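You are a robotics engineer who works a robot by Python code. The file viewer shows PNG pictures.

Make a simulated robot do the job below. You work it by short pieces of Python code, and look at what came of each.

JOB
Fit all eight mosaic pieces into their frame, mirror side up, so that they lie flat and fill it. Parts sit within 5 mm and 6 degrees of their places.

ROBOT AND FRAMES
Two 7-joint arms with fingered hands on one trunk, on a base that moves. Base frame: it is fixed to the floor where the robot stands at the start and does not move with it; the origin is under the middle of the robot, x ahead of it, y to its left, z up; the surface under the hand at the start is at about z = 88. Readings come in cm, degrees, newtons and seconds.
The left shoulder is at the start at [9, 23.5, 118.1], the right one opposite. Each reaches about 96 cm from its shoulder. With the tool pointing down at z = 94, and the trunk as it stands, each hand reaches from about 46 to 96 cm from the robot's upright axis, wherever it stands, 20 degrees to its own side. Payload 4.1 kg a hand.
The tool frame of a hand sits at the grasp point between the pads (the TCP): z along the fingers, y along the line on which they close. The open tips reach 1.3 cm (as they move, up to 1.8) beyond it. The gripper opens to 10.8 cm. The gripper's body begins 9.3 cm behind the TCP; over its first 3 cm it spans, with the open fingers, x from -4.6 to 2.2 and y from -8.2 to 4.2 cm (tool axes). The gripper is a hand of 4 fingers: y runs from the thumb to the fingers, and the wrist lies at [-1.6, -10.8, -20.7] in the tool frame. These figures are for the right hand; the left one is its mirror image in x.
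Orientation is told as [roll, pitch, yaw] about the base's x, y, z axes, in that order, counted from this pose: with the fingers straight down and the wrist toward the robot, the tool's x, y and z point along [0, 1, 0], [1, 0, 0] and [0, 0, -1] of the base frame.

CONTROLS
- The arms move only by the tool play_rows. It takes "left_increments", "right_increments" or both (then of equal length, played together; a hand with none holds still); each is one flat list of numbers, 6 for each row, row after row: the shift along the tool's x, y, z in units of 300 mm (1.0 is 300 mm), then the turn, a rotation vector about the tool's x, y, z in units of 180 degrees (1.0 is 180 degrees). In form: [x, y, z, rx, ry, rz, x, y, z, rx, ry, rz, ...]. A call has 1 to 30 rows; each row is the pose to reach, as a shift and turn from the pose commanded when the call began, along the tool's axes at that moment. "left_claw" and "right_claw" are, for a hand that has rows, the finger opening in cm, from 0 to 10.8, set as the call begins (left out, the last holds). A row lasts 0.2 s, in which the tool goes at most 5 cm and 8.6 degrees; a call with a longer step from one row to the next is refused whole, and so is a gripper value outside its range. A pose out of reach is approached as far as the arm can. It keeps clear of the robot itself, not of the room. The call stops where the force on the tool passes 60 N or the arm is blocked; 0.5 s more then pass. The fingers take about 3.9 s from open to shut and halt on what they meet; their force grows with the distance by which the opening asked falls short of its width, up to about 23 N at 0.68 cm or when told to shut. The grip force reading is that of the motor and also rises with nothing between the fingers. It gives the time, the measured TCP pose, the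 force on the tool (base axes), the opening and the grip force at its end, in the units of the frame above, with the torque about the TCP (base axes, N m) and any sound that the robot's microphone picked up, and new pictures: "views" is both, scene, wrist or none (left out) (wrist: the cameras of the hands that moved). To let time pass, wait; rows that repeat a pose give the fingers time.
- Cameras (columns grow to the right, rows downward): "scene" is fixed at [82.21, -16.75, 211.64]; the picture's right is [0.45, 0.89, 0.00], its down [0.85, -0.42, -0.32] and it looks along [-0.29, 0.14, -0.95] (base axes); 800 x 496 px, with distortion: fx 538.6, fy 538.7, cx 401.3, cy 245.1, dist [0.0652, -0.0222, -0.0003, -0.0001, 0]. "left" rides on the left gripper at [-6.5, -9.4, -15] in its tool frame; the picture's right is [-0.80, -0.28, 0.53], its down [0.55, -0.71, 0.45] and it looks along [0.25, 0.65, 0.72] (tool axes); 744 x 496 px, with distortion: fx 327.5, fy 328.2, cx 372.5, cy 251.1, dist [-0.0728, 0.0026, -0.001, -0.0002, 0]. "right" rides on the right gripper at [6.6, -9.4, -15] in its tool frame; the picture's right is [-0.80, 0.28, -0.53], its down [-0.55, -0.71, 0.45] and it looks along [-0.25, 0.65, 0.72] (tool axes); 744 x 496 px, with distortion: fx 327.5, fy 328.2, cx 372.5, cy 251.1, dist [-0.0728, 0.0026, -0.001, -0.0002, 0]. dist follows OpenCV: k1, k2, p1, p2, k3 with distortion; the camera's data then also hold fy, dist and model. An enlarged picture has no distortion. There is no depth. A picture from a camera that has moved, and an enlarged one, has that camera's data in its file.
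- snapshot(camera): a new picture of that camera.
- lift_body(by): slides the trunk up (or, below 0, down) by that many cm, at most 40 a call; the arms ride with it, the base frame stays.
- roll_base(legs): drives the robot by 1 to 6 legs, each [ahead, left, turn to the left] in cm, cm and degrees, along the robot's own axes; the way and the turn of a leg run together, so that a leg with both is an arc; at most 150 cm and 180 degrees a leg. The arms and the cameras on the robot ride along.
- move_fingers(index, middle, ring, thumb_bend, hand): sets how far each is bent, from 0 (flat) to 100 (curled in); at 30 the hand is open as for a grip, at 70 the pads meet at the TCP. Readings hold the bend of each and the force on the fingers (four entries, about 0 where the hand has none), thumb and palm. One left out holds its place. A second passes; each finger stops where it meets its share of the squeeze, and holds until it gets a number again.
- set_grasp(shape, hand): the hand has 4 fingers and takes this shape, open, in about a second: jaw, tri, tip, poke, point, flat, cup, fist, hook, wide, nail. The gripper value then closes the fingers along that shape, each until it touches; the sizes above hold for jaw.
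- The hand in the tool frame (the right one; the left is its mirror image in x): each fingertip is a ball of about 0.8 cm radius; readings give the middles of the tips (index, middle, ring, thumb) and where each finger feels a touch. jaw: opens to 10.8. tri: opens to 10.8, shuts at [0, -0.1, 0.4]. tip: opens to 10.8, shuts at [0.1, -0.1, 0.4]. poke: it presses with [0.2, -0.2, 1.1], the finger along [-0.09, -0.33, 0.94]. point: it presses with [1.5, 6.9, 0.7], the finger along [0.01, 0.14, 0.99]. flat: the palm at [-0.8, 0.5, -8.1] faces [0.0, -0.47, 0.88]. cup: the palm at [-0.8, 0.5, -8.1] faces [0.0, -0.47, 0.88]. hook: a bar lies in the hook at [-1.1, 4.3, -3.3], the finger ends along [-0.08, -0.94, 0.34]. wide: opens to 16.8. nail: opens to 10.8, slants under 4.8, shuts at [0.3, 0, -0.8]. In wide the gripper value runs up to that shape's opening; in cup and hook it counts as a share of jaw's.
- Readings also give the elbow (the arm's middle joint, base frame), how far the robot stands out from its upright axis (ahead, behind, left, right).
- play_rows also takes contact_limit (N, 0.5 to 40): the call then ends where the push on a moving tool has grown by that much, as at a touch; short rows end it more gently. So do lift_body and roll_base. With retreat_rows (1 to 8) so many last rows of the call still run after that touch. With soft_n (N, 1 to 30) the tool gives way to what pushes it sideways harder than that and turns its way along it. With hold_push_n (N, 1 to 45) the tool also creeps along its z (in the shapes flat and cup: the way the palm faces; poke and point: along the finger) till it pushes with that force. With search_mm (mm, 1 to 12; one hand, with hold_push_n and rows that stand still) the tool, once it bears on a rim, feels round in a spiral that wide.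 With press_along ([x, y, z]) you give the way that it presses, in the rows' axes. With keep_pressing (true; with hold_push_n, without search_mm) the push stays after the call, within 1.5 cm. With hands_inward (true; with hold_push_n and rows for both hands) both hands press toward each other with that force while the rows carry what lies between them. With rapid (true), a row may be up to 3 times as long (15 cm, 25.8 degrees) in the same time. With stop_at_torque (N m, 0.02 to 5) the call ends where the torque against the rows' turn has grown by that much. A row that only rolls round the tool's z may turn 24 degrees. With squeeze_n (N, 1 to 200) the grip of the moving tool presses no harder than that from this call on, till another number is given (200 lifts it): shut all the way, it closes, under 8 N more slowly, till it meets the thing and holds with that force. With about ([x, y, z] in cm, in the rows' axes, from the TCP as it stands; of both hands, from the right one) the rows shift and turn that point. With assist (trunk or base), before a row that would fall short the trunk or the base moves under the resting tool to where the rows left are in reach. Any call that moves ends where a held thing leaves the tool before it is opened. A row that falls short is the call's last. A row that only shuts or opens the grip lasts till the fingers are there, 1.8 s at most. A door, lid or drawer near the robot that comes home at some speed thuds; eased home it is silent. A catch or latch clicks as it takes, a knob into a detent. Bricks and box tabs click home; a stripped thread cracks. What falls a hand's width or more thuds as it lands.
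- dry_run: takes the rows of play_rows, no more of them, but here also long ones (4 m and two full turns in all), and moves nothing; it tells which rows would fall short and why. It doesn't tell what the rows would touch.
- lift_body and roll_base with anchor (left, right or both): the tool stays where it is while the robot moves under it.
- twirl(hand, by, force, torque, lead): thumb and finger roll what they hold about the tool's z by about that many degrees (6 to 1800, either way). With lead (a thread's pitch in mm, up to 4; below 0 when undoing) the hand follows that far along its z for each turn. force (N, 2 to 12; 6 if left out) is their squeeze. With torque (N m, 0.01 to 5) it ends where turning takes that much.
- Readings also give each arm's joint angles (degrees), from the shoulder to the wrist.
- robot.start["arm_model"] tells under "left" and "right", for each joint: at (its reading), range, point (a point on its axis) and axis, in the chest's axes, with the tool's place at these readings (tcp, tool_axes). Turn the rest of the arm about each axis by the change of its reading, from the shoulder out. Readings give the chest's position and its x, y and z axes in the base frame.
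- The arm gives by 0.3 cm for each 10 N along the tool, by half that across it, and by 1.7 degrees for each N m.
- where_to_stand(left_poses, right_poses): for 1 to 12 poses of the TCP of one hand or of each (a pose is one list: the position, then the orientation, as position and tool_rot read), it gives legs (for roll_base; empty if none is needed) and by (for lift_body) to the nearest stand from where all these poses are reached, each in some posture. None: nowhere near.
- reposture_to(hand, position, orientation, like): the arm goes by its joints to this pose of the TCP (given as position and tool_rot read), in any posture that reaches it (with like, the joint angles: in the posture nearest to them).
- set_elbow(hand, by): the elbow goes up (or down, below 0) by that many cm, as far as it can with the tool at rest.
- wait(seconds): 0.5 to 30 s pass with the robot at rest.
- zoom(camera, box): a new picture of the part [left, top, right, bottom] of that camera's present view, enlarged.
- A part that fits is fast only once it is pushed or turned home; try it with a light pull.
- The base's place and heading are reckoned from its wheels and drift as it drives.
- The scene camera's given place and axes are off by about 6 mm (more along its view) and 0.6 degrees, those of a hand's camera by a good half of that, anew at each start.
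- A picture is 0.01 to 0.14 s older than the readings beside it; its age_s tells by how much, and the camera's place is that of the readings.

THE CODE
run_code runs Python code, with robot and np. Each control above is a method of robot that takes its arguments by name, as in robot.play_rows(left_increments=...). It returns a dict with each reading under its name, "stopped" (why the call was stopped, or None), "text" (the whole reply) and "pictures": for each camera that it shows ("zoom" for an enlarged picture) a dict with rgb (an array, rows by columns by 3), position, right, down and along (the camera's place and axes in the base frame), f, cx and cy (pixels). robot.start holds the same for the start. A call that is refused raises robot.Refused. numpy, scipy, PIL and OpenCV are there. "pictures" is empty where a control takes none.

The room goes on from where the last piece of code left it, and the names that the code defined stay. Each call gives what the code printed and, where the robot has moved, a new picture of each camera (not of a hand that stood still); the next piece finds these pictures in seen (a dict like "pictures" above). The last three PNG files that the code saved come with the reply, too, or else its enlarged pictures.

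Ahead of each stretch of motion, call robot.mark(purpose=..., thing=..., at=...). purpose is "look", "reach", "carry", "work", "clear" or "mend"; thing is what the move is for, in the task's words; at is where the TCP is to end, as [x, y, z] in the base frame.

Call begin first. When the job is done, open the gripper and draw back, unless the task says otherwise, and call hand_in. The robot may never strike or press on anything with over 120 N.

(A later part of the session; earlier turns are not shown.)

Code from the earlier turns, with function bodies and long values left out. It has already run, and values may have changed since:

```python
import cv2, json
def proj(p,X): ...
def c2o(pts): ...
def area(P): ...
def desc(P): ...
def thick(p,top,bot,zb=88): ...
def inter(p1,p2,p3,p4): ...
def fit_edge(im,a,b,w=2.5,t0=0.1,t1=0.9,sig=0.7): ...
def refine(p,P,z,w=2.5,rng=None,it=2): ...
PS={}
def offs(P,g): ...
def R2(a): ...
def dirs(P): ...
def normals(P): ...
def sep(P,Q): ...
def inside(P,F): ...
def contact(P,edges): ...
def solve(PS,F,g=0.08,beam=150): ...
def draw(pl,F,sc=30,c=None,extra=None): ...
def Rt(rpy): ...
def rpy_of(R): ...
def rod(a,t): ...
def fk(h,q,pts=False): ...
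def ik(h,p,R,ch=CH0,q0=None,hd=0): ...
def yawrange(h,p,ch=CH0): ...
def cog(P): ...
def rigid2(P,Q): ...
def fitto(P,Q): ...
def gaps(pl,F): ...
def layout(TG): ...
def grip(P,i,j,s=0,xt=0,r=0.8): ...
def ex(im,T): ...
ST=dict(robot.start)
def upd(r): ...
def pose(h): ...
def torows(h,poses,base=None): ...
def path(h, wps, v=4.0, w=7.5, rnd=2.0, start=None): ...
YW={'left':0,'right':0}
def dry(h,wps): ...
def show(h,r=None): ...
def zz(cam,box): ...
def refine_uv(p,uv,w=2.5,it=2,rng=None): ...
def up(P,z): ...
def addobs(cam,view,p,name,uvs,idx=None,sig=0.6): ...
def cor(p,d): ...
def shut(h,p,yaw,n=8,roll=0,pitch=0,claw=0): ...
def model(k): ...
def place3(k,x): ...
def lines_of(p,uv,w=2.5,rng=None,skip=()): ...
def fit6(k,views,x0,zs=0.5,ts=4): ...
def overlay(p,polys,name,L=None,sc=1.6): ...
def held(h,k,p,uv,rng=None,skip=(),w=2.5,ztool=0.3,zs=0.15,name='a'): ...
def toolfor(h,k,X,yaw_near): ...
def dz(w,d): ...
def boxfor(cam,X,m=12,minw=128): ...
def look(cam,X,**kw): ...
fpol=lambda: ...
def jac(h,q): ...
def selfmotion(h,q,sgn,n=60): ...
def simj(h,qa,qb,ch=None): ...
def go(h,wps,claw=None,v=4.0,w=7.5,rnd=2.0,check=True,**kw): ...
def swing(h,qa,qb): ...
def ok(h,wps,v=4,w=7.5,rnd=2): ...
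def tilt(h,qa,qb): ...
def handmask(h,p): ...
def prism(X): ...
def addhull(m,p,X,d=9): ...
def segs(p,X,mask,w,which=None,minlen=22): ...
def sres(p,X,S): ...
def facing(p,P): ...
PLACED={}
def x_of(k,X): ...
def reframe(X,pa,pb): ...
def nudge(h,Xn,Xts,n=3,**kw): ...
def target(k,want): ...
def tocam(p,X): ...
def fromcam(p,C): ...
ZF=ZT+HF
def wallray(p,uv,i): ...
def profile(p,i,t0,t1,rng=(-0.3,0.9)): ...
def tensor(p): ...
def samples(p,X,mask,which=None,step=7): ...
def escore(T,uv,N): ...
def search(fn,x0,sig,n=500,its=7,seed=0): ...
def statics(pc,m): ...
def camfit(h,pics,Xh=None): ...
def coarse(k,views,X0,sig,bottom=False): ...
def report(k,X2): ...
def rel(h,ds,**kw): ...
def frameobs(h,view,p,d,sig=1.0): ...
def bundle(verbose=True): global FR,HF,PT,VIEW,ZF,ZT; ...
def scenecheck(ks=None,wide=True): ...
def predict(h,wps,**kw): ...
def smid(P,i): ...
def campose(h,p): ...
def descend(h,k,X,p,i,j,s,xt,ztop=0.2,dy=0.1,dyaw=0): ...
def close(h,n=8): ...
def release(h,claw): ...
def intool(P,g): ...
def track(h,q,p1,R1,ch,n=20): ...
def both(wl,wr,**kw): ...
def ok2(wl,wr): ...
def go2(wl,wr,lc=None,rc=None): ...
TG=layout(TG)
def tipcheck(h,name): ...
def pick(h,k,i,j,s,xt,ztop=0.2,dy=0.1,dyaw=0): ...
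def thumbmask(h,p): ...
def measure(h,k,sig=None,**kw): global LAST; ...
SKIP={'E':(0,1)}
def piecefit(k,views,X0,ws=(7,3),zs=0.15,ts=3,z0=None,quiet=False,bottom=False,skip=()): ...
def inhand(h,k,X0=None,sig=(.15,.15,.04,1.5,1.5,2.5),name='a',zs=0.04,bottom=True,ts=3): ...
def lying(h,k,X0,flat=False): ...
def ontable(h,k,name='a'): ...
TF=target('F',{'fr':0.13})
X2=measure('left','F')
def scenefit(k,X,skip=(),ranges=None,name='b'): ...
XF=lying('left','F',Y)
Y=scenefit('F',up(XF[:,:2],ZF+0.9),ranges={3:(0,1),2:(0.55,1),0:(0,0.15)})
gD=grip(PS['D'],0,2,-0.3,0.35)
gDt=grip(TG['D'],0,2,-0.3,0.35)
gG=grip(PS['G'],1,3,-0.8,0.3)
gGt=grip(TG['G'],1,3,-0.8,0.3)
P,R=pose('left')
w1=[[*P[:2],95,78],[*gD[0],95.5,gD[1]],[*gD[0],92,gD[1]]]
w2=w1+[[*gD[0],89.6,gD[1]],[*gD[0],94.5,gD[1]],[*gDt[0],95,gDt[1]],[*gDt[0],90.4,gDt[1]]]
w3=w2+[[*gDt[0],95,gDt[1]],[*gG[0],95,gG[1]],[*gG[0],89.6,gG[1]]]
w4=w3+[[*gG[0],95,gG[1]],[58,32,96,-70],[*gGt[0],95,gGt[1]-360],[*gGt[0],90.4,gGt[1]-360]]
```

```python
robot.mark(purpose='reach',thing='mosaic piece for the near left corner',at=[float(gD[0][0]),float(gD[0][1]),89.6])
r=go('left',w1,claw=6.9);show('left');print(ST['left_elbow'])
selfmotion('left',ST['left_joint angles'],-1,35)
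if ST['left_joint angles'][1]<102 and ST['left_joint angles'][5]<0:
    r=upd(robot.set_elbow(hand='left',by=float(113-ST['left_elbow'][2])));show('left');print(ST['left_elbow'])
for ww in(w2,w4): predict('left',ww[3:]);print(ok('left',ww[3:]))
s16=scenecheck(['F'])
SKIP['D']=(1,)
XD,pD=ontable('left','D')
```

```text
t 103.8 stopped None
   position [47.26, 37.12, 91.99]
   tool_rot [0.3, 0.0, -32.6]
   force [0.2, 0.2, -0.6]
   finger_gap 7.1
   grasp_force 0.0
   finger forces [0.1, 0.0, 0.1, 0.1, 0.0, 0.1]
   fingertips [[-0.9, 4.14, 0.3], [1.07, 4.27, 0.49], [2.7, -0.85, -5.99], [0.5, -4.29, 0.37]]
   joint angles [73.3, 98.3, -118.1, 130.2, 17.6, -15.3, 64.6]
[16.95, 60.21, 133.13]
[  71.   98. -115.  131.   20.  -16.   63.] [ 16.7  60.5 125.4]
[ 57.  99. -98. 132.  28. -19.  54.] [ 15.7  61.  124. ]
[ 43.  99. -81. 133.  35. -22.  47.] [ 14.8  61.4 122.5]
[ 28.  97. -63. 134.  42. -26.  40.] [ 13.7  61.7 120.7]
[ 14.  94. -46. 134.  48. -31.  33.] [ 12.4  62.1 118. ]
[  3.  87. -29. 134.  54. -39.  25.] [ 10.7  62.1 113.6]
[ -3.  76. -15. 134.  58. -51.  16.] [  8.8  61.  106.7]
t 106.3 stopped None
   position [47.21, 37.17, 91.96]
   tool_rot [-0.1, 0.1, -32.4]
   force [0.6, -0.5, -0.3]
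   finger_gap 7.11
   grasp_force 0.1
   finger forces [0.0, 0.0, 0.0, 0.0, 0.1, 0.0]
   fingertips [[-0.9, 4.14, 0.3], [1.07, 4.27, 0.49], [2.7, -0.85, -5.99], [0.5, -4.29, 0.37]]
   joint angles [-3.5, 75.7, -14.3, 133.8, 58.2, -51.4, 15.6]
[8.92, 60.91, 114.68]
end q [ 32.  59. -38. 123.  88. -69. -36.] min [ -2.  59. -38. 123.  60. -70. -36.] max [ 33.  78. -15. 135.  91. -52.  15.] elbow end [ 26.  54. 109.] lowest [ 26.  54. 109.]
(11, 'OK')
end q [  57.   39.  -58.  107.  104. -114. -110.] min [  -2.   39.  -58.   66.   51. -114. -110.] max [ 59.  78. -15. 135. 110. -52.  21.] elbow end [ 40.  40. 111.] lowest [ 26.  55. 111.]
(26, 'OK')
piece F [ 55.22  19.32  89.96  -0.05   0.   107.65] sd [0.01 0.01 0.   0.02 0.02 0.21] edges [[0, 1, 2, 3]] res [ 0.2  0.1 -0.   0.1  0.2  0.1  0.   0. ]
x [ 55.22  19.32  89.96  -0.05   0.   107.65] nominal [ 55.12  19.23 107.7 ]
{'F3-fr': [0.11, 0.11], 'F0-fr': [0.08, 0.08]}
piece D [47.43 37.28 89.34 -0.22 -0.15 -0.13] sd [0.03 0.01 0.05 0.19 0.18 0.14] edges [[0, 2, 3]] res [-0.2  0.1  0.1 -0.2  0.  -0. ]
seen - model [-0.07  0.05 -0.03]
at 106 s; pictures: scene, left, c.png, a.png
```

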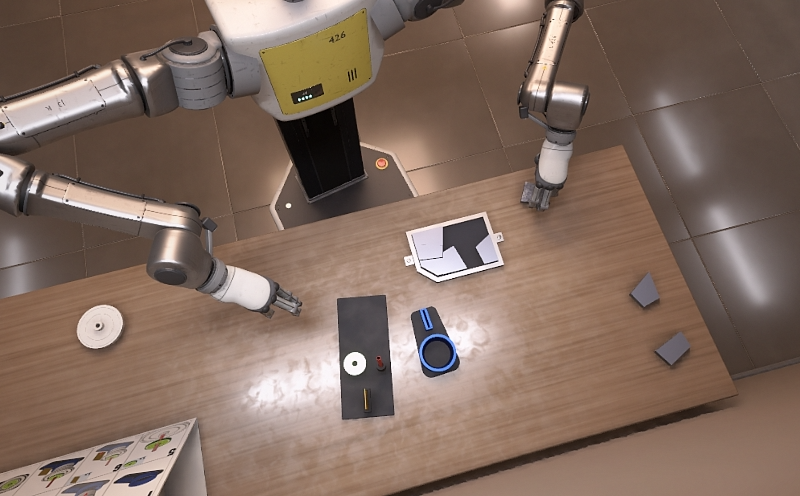

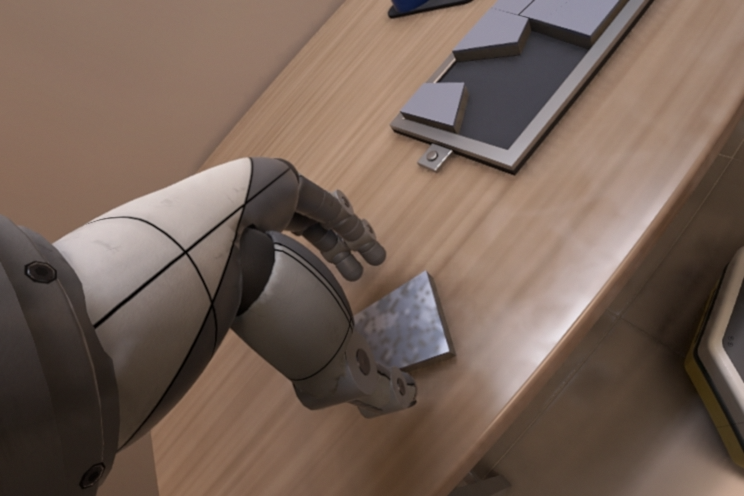

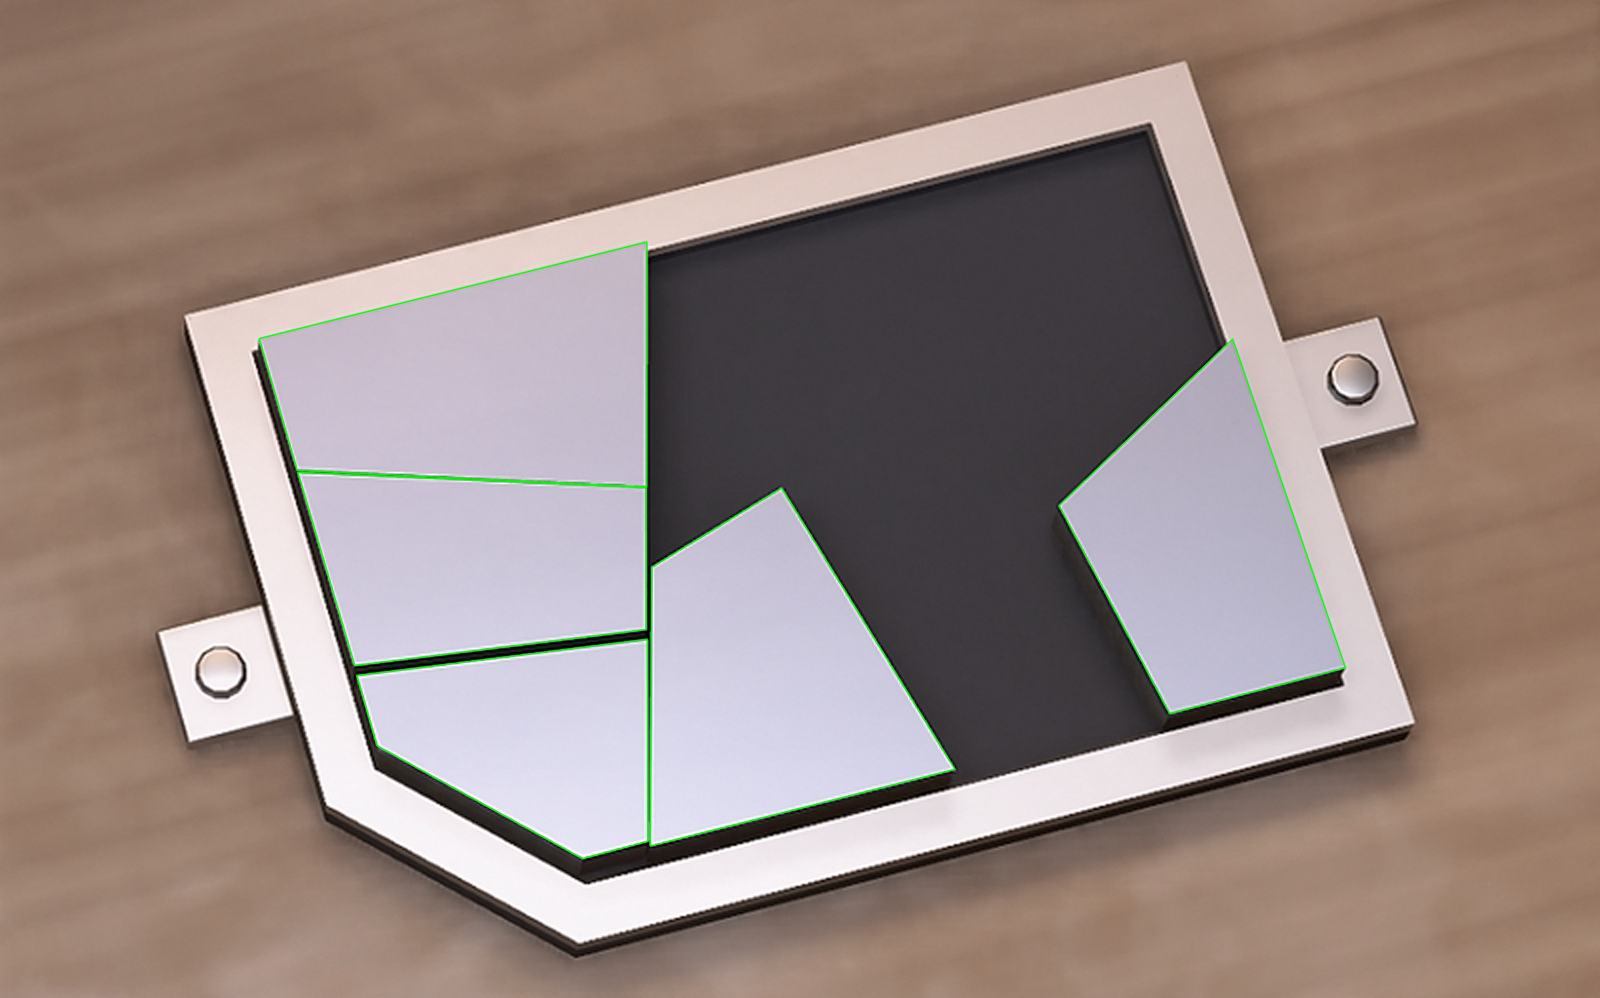

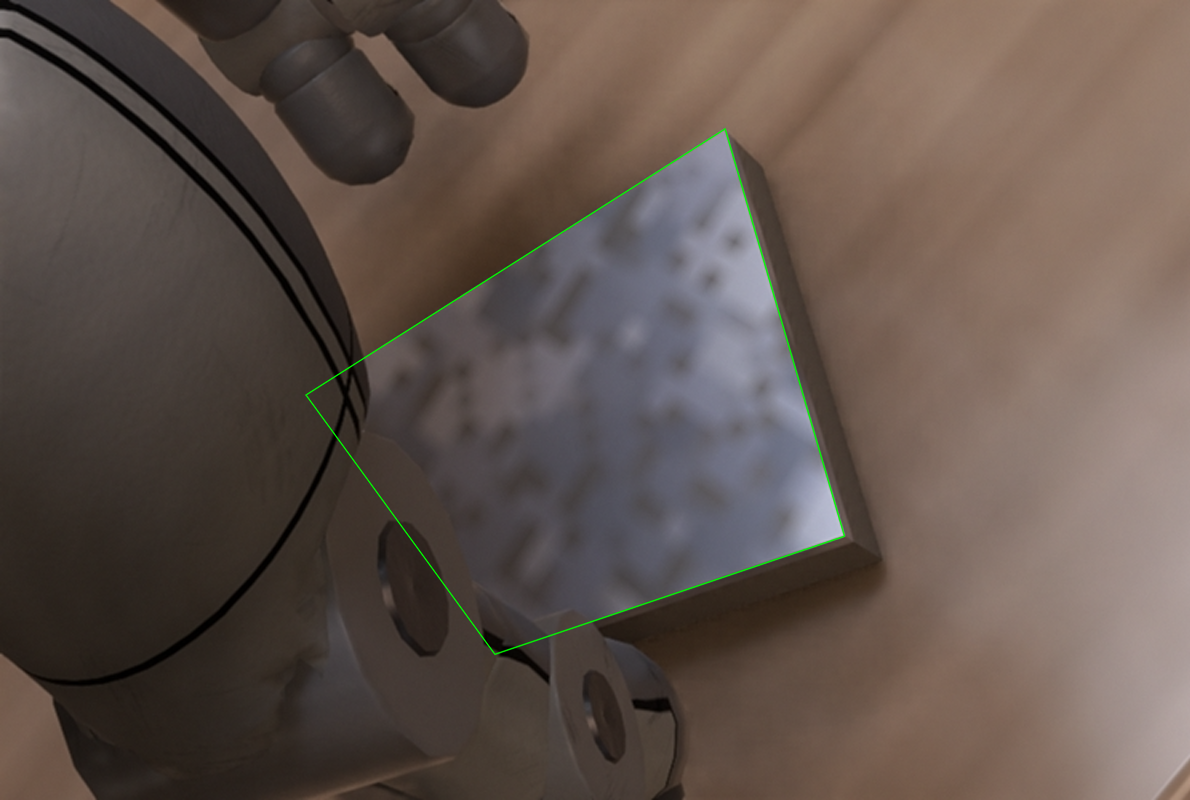

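```python
X=pick('left','D',0,2,-0.3,0.33,ztop=0.22,dy=0.2)
```

```text
piece D [47.43 37.28 89.35 -0.15 -0.09 -0.12] sd [0.03 0.01 0.05 0.19 0.18 0.14] edges [[0, 2, 3]] res [-0.2  0.1  0.1 -0.1  0.  -0.1]
seen - model [-0.08  0.06 -0.01]
move [ 0.05 -0.27 -2.37]
piece D [47.44 37.28 89.31 -0.09  0.13  0.05] sd [0.03 0.01 0.04 0.19 0.18 0.16] edges [[0, 2, 3]] res [-0.3  0.1  0.  -0.1  0.1 -0.1]
seen - model [-0.06  0.05 -0.06]
[[-2.93, 2.14, 0.26], [4.13, 2.09, 0.27], [2.48, -2.5, 0.27], [-2.05, -3.25, 0.27]] [47.17, 36.9, 89.6] [0.0, 0.0, 0.1, 0.0, 0.1, 0.1]
t 109.4 stopped None
   position [47.17, 36.9, 89.6]
   tool_rot [-0.1, 0.1, -33.1]
   force [-0.1, -1.3, 0.4]
   finger_gap 4.33
   grasp_force 8.0
   finger forces [3.5, 4.5, 0.1, 0.1, 7.9, 0.0]
   fingertips [[-1.04, 2.71, 0.51], [1.0, 2.67, 0.41], [2.7, -0.79, -6.52], [0.37, -3.56, 0.29]]
   joint angles [-3.0, 73.1, -17.3, 132.1, 55.5, -50.8, 14.2]
   left_touch: [[-1.07, 2.23, 0.33], [0.89, 2.19, 0.48], -, [0.31, -2.87, 0.3]]
piece D [47.45 37.26 89.34 -0.24  0.43  0.52] sd [0.02 0.01 0.03 0.37 0.27 0.16] edges [[0, 0, 0, 2, 3], [2, 3]] res [-0.2 -0.1  0.3  0.1  0.6 -0.1 -0.3 -0.3 -0.2 -0.3  0.6  0.7  0.7  0.1]
slip [0.04 0.05 0.05]
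[[-2.92, 2.18, 0.22], [4.14, 2.08, 0.26], [2.45, -2.5, 0.24], [-2.08, -3.21, 0.21]]
at 109 s; pictures: scene, left, a.png
```

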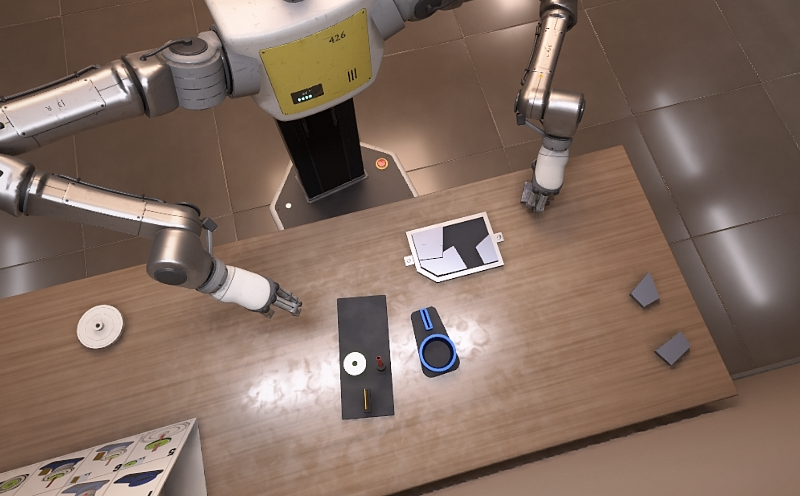

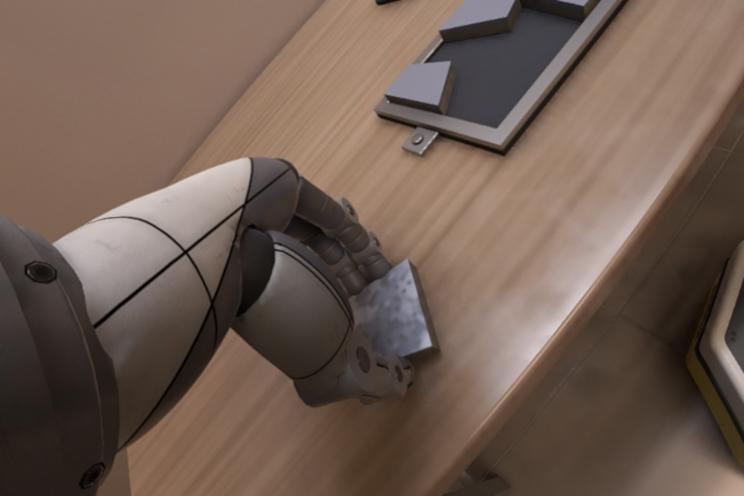

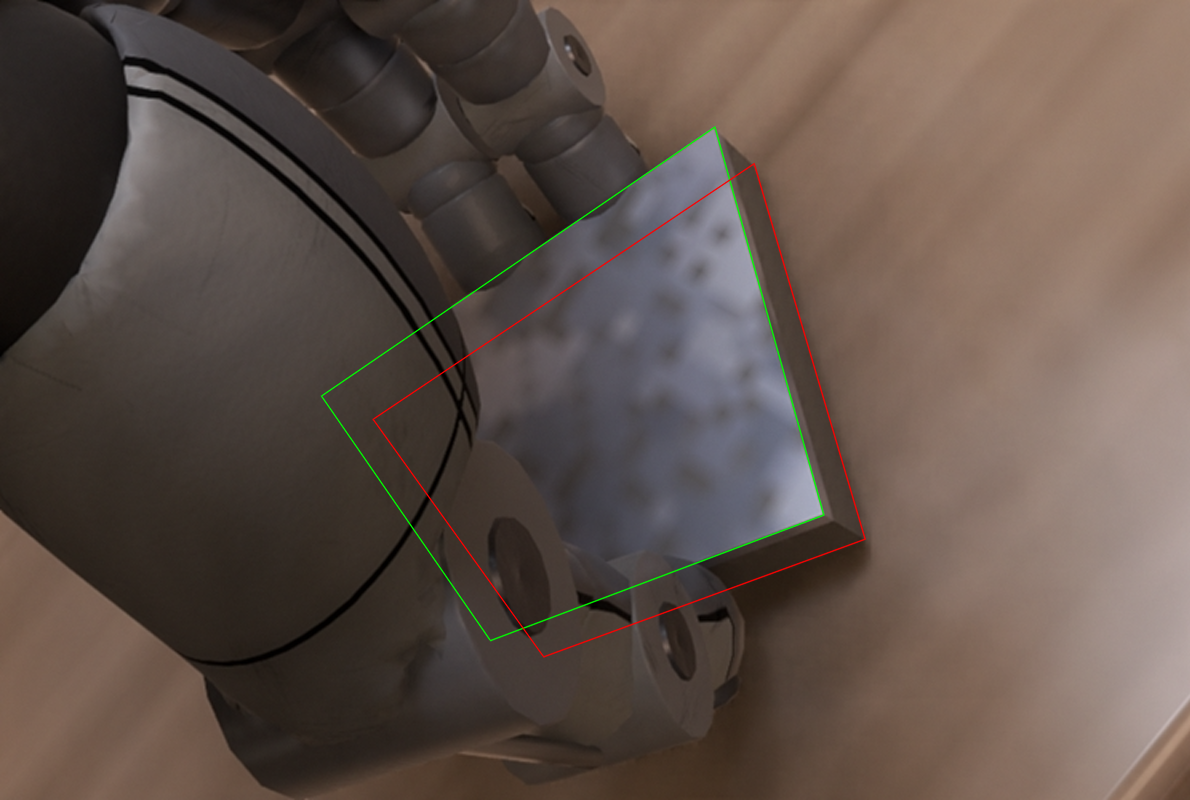

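```python
TD=target('D',{'fr':0.14,'F':0.17})
w=toolfor('left','D',up(TD+[0,-0.3],ZF+0.9+1.4+0.3),-92);print(w)
robot.mark(purpose='carry',thing='mosaic piece for the near left corner',at=[float(w[0]),float(w[1]+0.3),90.4])
P,R=pose('left');wp=[[*P[:2],94.5,YW['left']],dz(w,2.8),w];predict('left',wp)
r=go('left',wp);show('left');print(ST['left_elbow'])
X2=measure('left','D',(.06,.06,.03,1.5,1.5,1))
s17=look('scene',up(PT['fo'],ZF),m=3);overlay(cor(s17,'scene'),[(X2,(0,255,0))],'b')
```

```text
target shift [0.01 0.07 0.16] res [ 0.05  0.04 -0.03 -0.02  0.03  0.05]
[ 48.99  19.23  91.9  -92.74   0.34  -0.13]
end q [ 33.  59. -38. 125.  89. -69. -35.] min [ -2.  59. -38. 125.  57. -69. -35.] max [ 33.  78. -15. 135.  90. -52.  15.] elbow end [ 26.  54. 110.] lowest [ 26.  54. 110.]
t 112.1 stopped None
   position [49.0, 19.08, 91.97]
   tool_rot [0.6, 0.1, -93.0]
   force [0.3, -0.2, -0.7]
   finger_gap 4.33
   grasp_force 7.7
   finger forces [3.6, 4.3, 0.1, 0.0, 7.9, 0.0]
   fingertips [[-0.83, 2.76, 0.4], [0.82, 2.63, 0.44], [2.67, -0.49, -7.09], [0.32, -3.37, 0.28]]
   joint angles [33.4, 59.9, -38.2, 125.7, 89.1, -68.9, -34.7]
   left_touch: [[-0.82, 2.19, 0.47], [0.89, 2.13, 0.41], -, [0.21, -2.8, 0.28]]
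[26.2, 54.3, 110.3]
piece D [ 49.58  19.42  91.69   0.04   0.37 -59.45] sd [0.01 0.02 0.03 0.3  0.36 0.17] edges [[0, 0, 0, 2, 3], [2, 3]] res [ 0.  -0.2  0.2  0.   0.1  0.4 -0.2 -0.3 -0.2 -0.4  0.8  0.5  0.7  0.1]
slip [0.01 0.05 0.06]
[[-2.9, 2.15, 0.18], [4.16, 2.05, 0.3], [2.48, -2.53, 0.27], [-2.06, -3.25, 0.2]]
cam [ 0.03 -0.17  0.18 -0.09  0.08 -0.1 ] n 34 res med/max 0.29 1.2
x [ 49.49  19.23  91.6    0.13   0.46 -59.37] nominal [ 49.31  19.62 -59.28]
{'F1-D': [0.19, 0.19], 'D2-fr': [0.54, 0.53], 'D3-fr': [0.45, 0.44]}
at 112 s; pictures: scene, left, a.png, b.png
```

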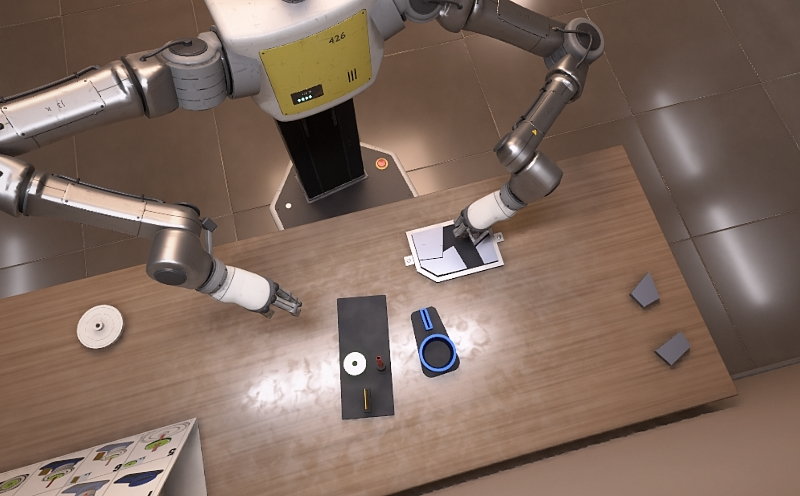

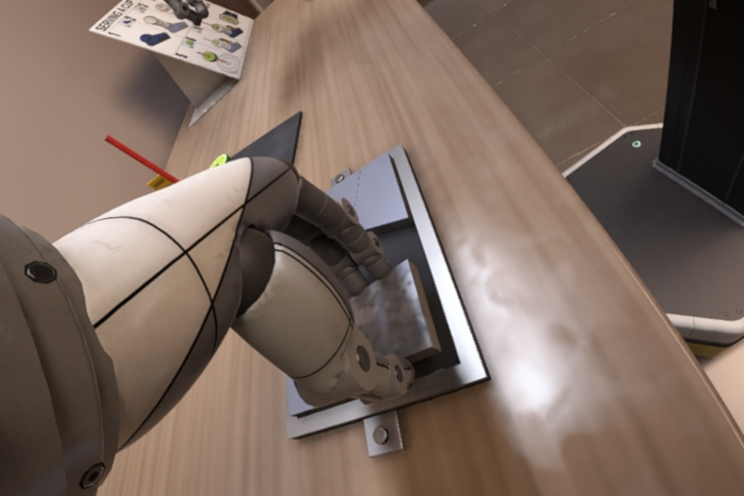

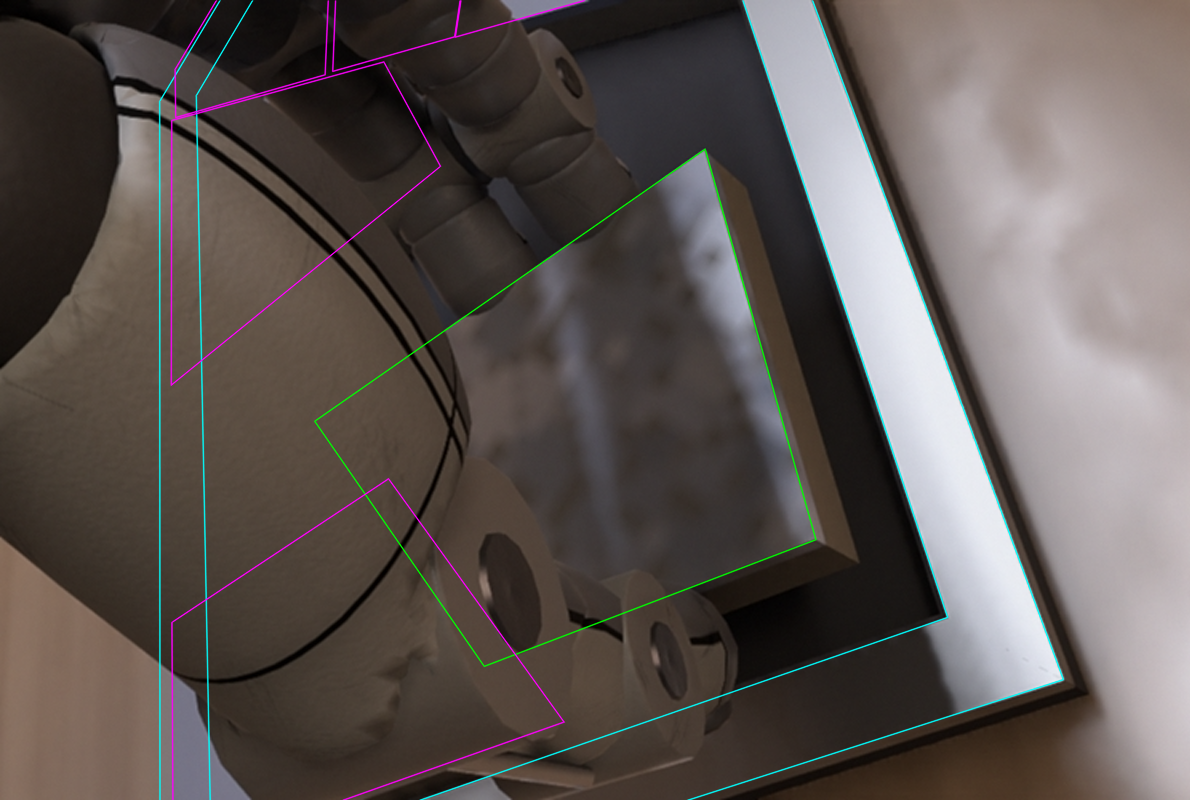

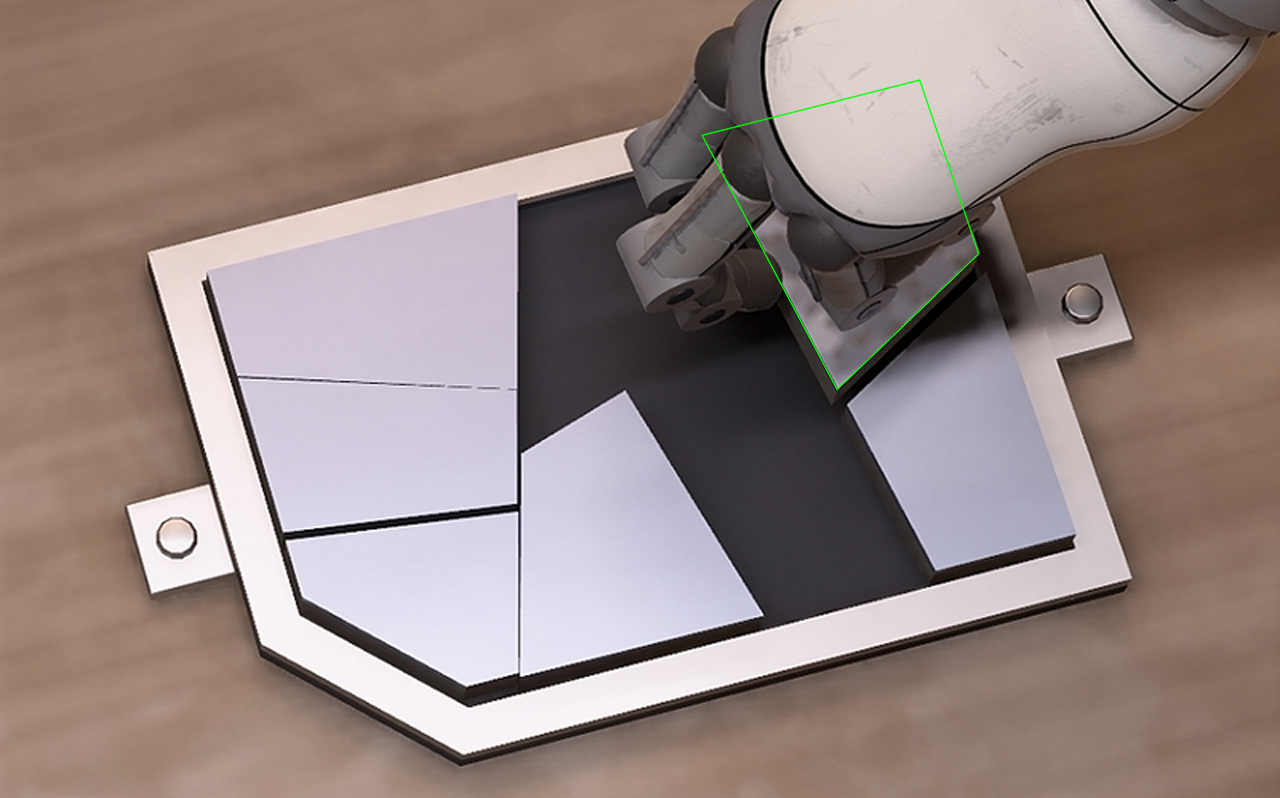

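```python
r=nudge('left',X2,[up(TD+[0,-0.2],ZF+2.0),up(TD+[0,-0.15],ZF+1.17),up(TD,ZF+1.15)],[1,2,1],contact_limit=5);show('left')
X2=measure('left','D')
Y=scenefit('D',X2,ranges={0:(0.7,1),1:(0,1)})
```

```text
t 113.5 stopped None
   position [48.84, 19.61, 90.45]
   tool_rot [1.0, -0.1, -92.6]
   force [-0.9, -0.6, -0.2]
   finger_gap 4.4
   grasp_force 7.9
   finger forces [3.6, 4.4, 0.0, 0.0, 8.0, 0.1]
   fingertips [[-0.83, 2.76, 0.4], [0.82, 2.63, 0.44], [2.67, -0.49, -7.09], [0.32, -3.37, 0.28]]
   joint angles [31.5, 60.0, -38.6, 125.4, 87.6, -67.5, -35.8]
   left_touch: [[-0.79, 2.2, 0.37], [0.88, 2.1, 0.32], -, [0.21, -2.83, 0.29]]
piece D [ 49.41  19.78  90.18  -0.25  -0.04 -58.85] sd [0.01 0.02 0.04 0.26 0.34 0.19] edges [[0, 0, 0, 2, 3]] res [ 0.  -0.3  0.3 -0.1  0.   0.   0.1 -0.1  0.  -0. ]
slip [0.02 0.03 0.04]
[[-2.84, 2.17, 0.21], [4.22, 2.04, 0.32], [2.52, -2.53, 0.31], [-2.02, -3.23, 0.23]]
cam [-0.02 -0.14  0.09 -0.06  0.03  0.02] n 36 res med/max 0.25 1.0
x [ 49.37  19.64  90.17  -0.17  -0.06 -58.84] nominal [ 49.31  19.62 -59.28]
{'F1-D': [0.19, 0.15], 'D2-fr': [0.15, 0.18], 'D3-fr': [0.23, 0.26]}
piece D [ 49.34  19.69  90.17  -0.17  -0.06 -58.79] sd [0.02 0.02 0.   0.02 0.02 0.4 ] edges [[0, 1]] res [ 0. -0. -0.  0.]
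x [ 49.34  19.69  90.17  -0.17  -0.06 -58.79] nominal [ 49.31  19.62 -59.28]
{'F1-D': [0.21, 0.16], 'D2-fr': [0.1, 0.14], 'D3-fr': [0.18, 0.23]}
at 113 s; pictures: scene, left, a.png, b.png
```

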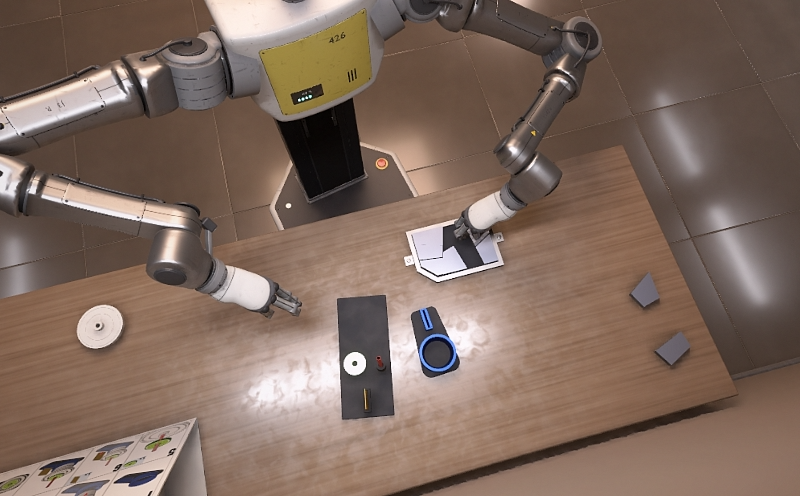

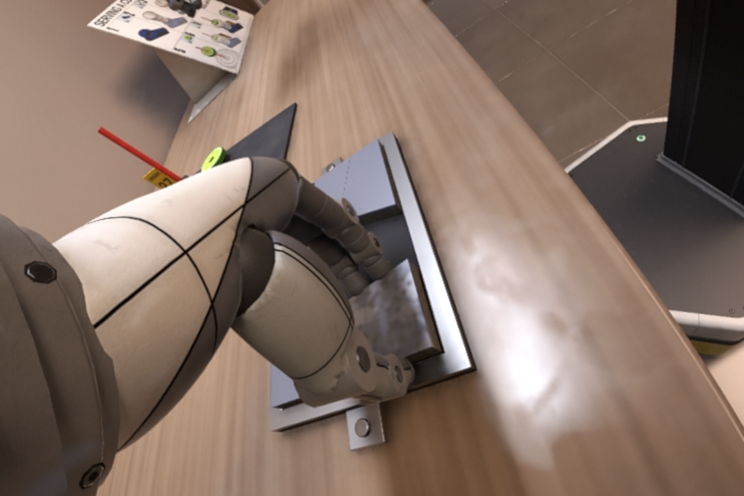

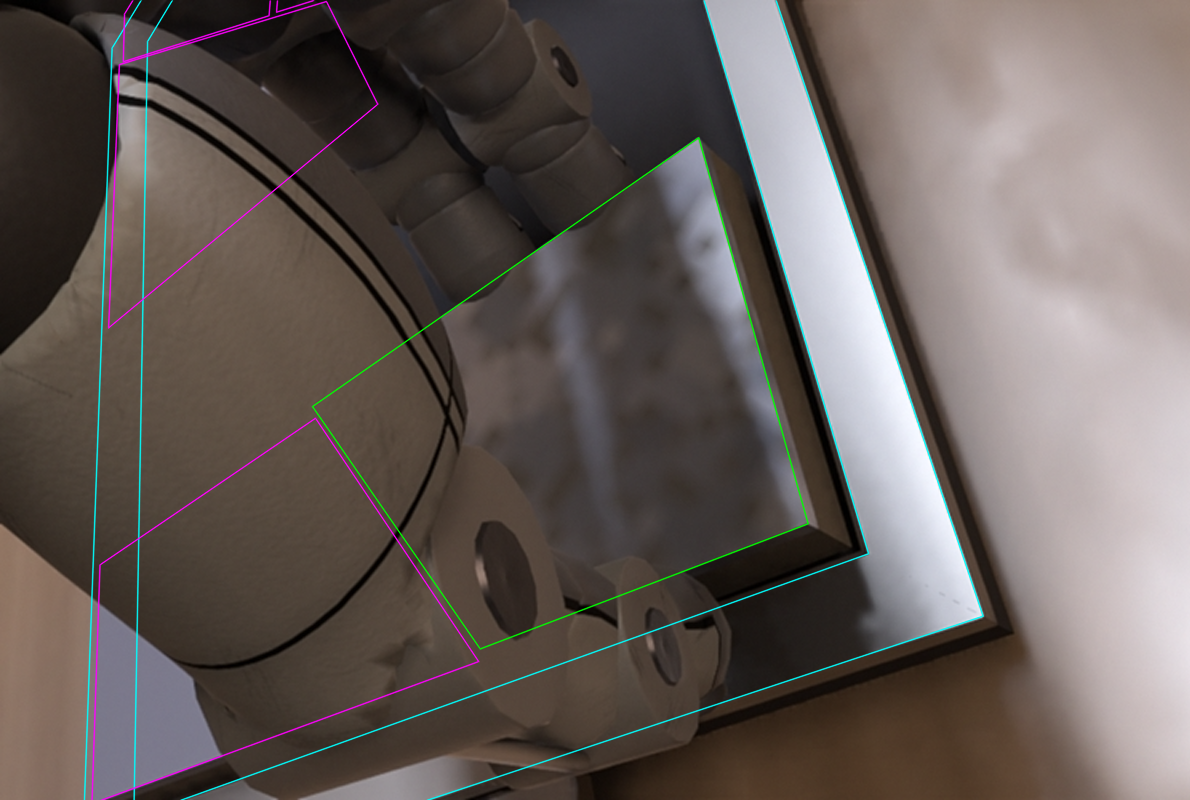

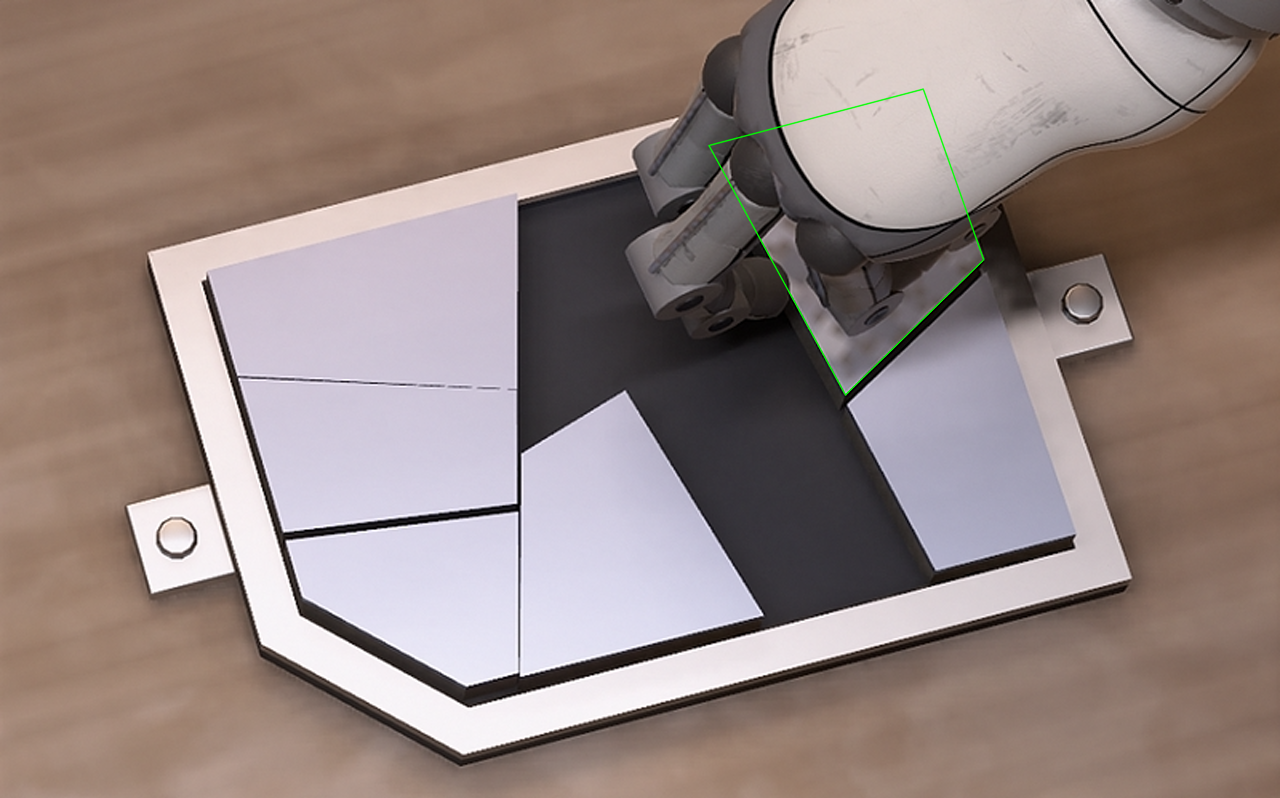

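```python
P,R=pose('left');robot.mark(purpose='clear',thing='mosaic piece in the near left corner',at=[float(v) for v in P+[0,0,5]])
r=release('left',6.2)
XD=lying('left','D',Y);PLACED['D']=XD
gG=grip(PS['G'],1,3,-0.85,0.3)
if np.abs(XD[:,:2]-Y[:,:2]).max()<0.15:
    robot.mark(purpose='reach',thing='mosaic piece for the middle of the near wall',at=[float(gG[0][0]),float(gG[0][1]),89.6])
    wp=[[*P[:2],95,YW['left']],[*gG[0],95.5,gG[1]],[*gG[0],92,gG[1]]];predict('left',wp)
    r=go('left',wp,claw=6.9);show('left');print(ST['left_elbow'])
    s18=scenecheck(['D']);SKIP['G']=(2,);XG,pG=ontable('left','G')
```

```text
cam [-0.03 -0.15  0.08 -0.09  0.11  0.05] n 40 res med/max 0.21 1.3
piece D [ 49.31  19.69  89.96  -0.02   0.16 -58.58] sd [0.01 0.02 0.03 0.22 0.26 0.17] edges [[0, 2, 3]] res [-0.2  0.1  0.  -0.1  0.  -0.1]
x [ 49.31  19.69  89.96  -0.02   0.16 -58.58] nominal [ 49.31  19.62 -59.28]
{'F1-D': [0.24, 0.18], 'D2-fr': [0.1, 0.16], 'D3-fr': [0.15, 0.21]}
end q [ 49.  49. -37.  65.  51. -57.  22.] min [ 33.  49. -38.  65.  51. -69. -35.] max [ 49.  64. -33. 125.  92. -57.  22.] elbow end [ 35.  47. 111.] lowest [ 26.  54. 110.]
t 118.7 stopped None
   position [80.53, 46.25, 92.1]
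   tool_rot [-0.1, 0.1, 2.3]
   force [0.1, 0.4, 0.5]
   finger_gap 6.82
   grasp_force 0.0
   finger forces [0.0, 0.1, 0.0, 0.0, 0.1, 0.0]
   fingertips [[-0.87, 4.17, 0.38], [0.9, 4.07, 0.52], [2.74, -0.74, -5.96], [0.42, -4.28, 0.41]]
   joint angles [47.8, 49.3, -36.2, 66.9, 50.7, -58.0, 21.9]
[35.25, 47.99, 111.41]
piece D [ 49.31  19.7   89.96  -0.06   0.   -58.53] sd [0.01 0.01 0.   0.02 0.02 0.19] edges [[0, 1, 2, 3]] res [-0.   0.1 -0.1  0.1  0.2 -0.1  0.  -0. ]
x [ 49.31  19.7   89.96  -0.06   0.   -58.53] nominal [ 49.31  19.62 -59.28]
{'F1-D': [0.24, 0.17], 'D2-fr': [0.09, 0.15], 'D3-fr': [0.14, 0.21]}
piece G [80.05 47.1  89.37  0.04  0.1  -0.11] sd [0.03 0.02 0.06 0.19 0.19 0.16] edges [[0, 1, 3, 3]] res [ 0.  -0.1  0.1 -0.1  0.2 -0.6  0.3  0. ]
seen - model [-0.08  0.11  0.01]
at 119 s; pictures: scene, left, c.png, a.png
```

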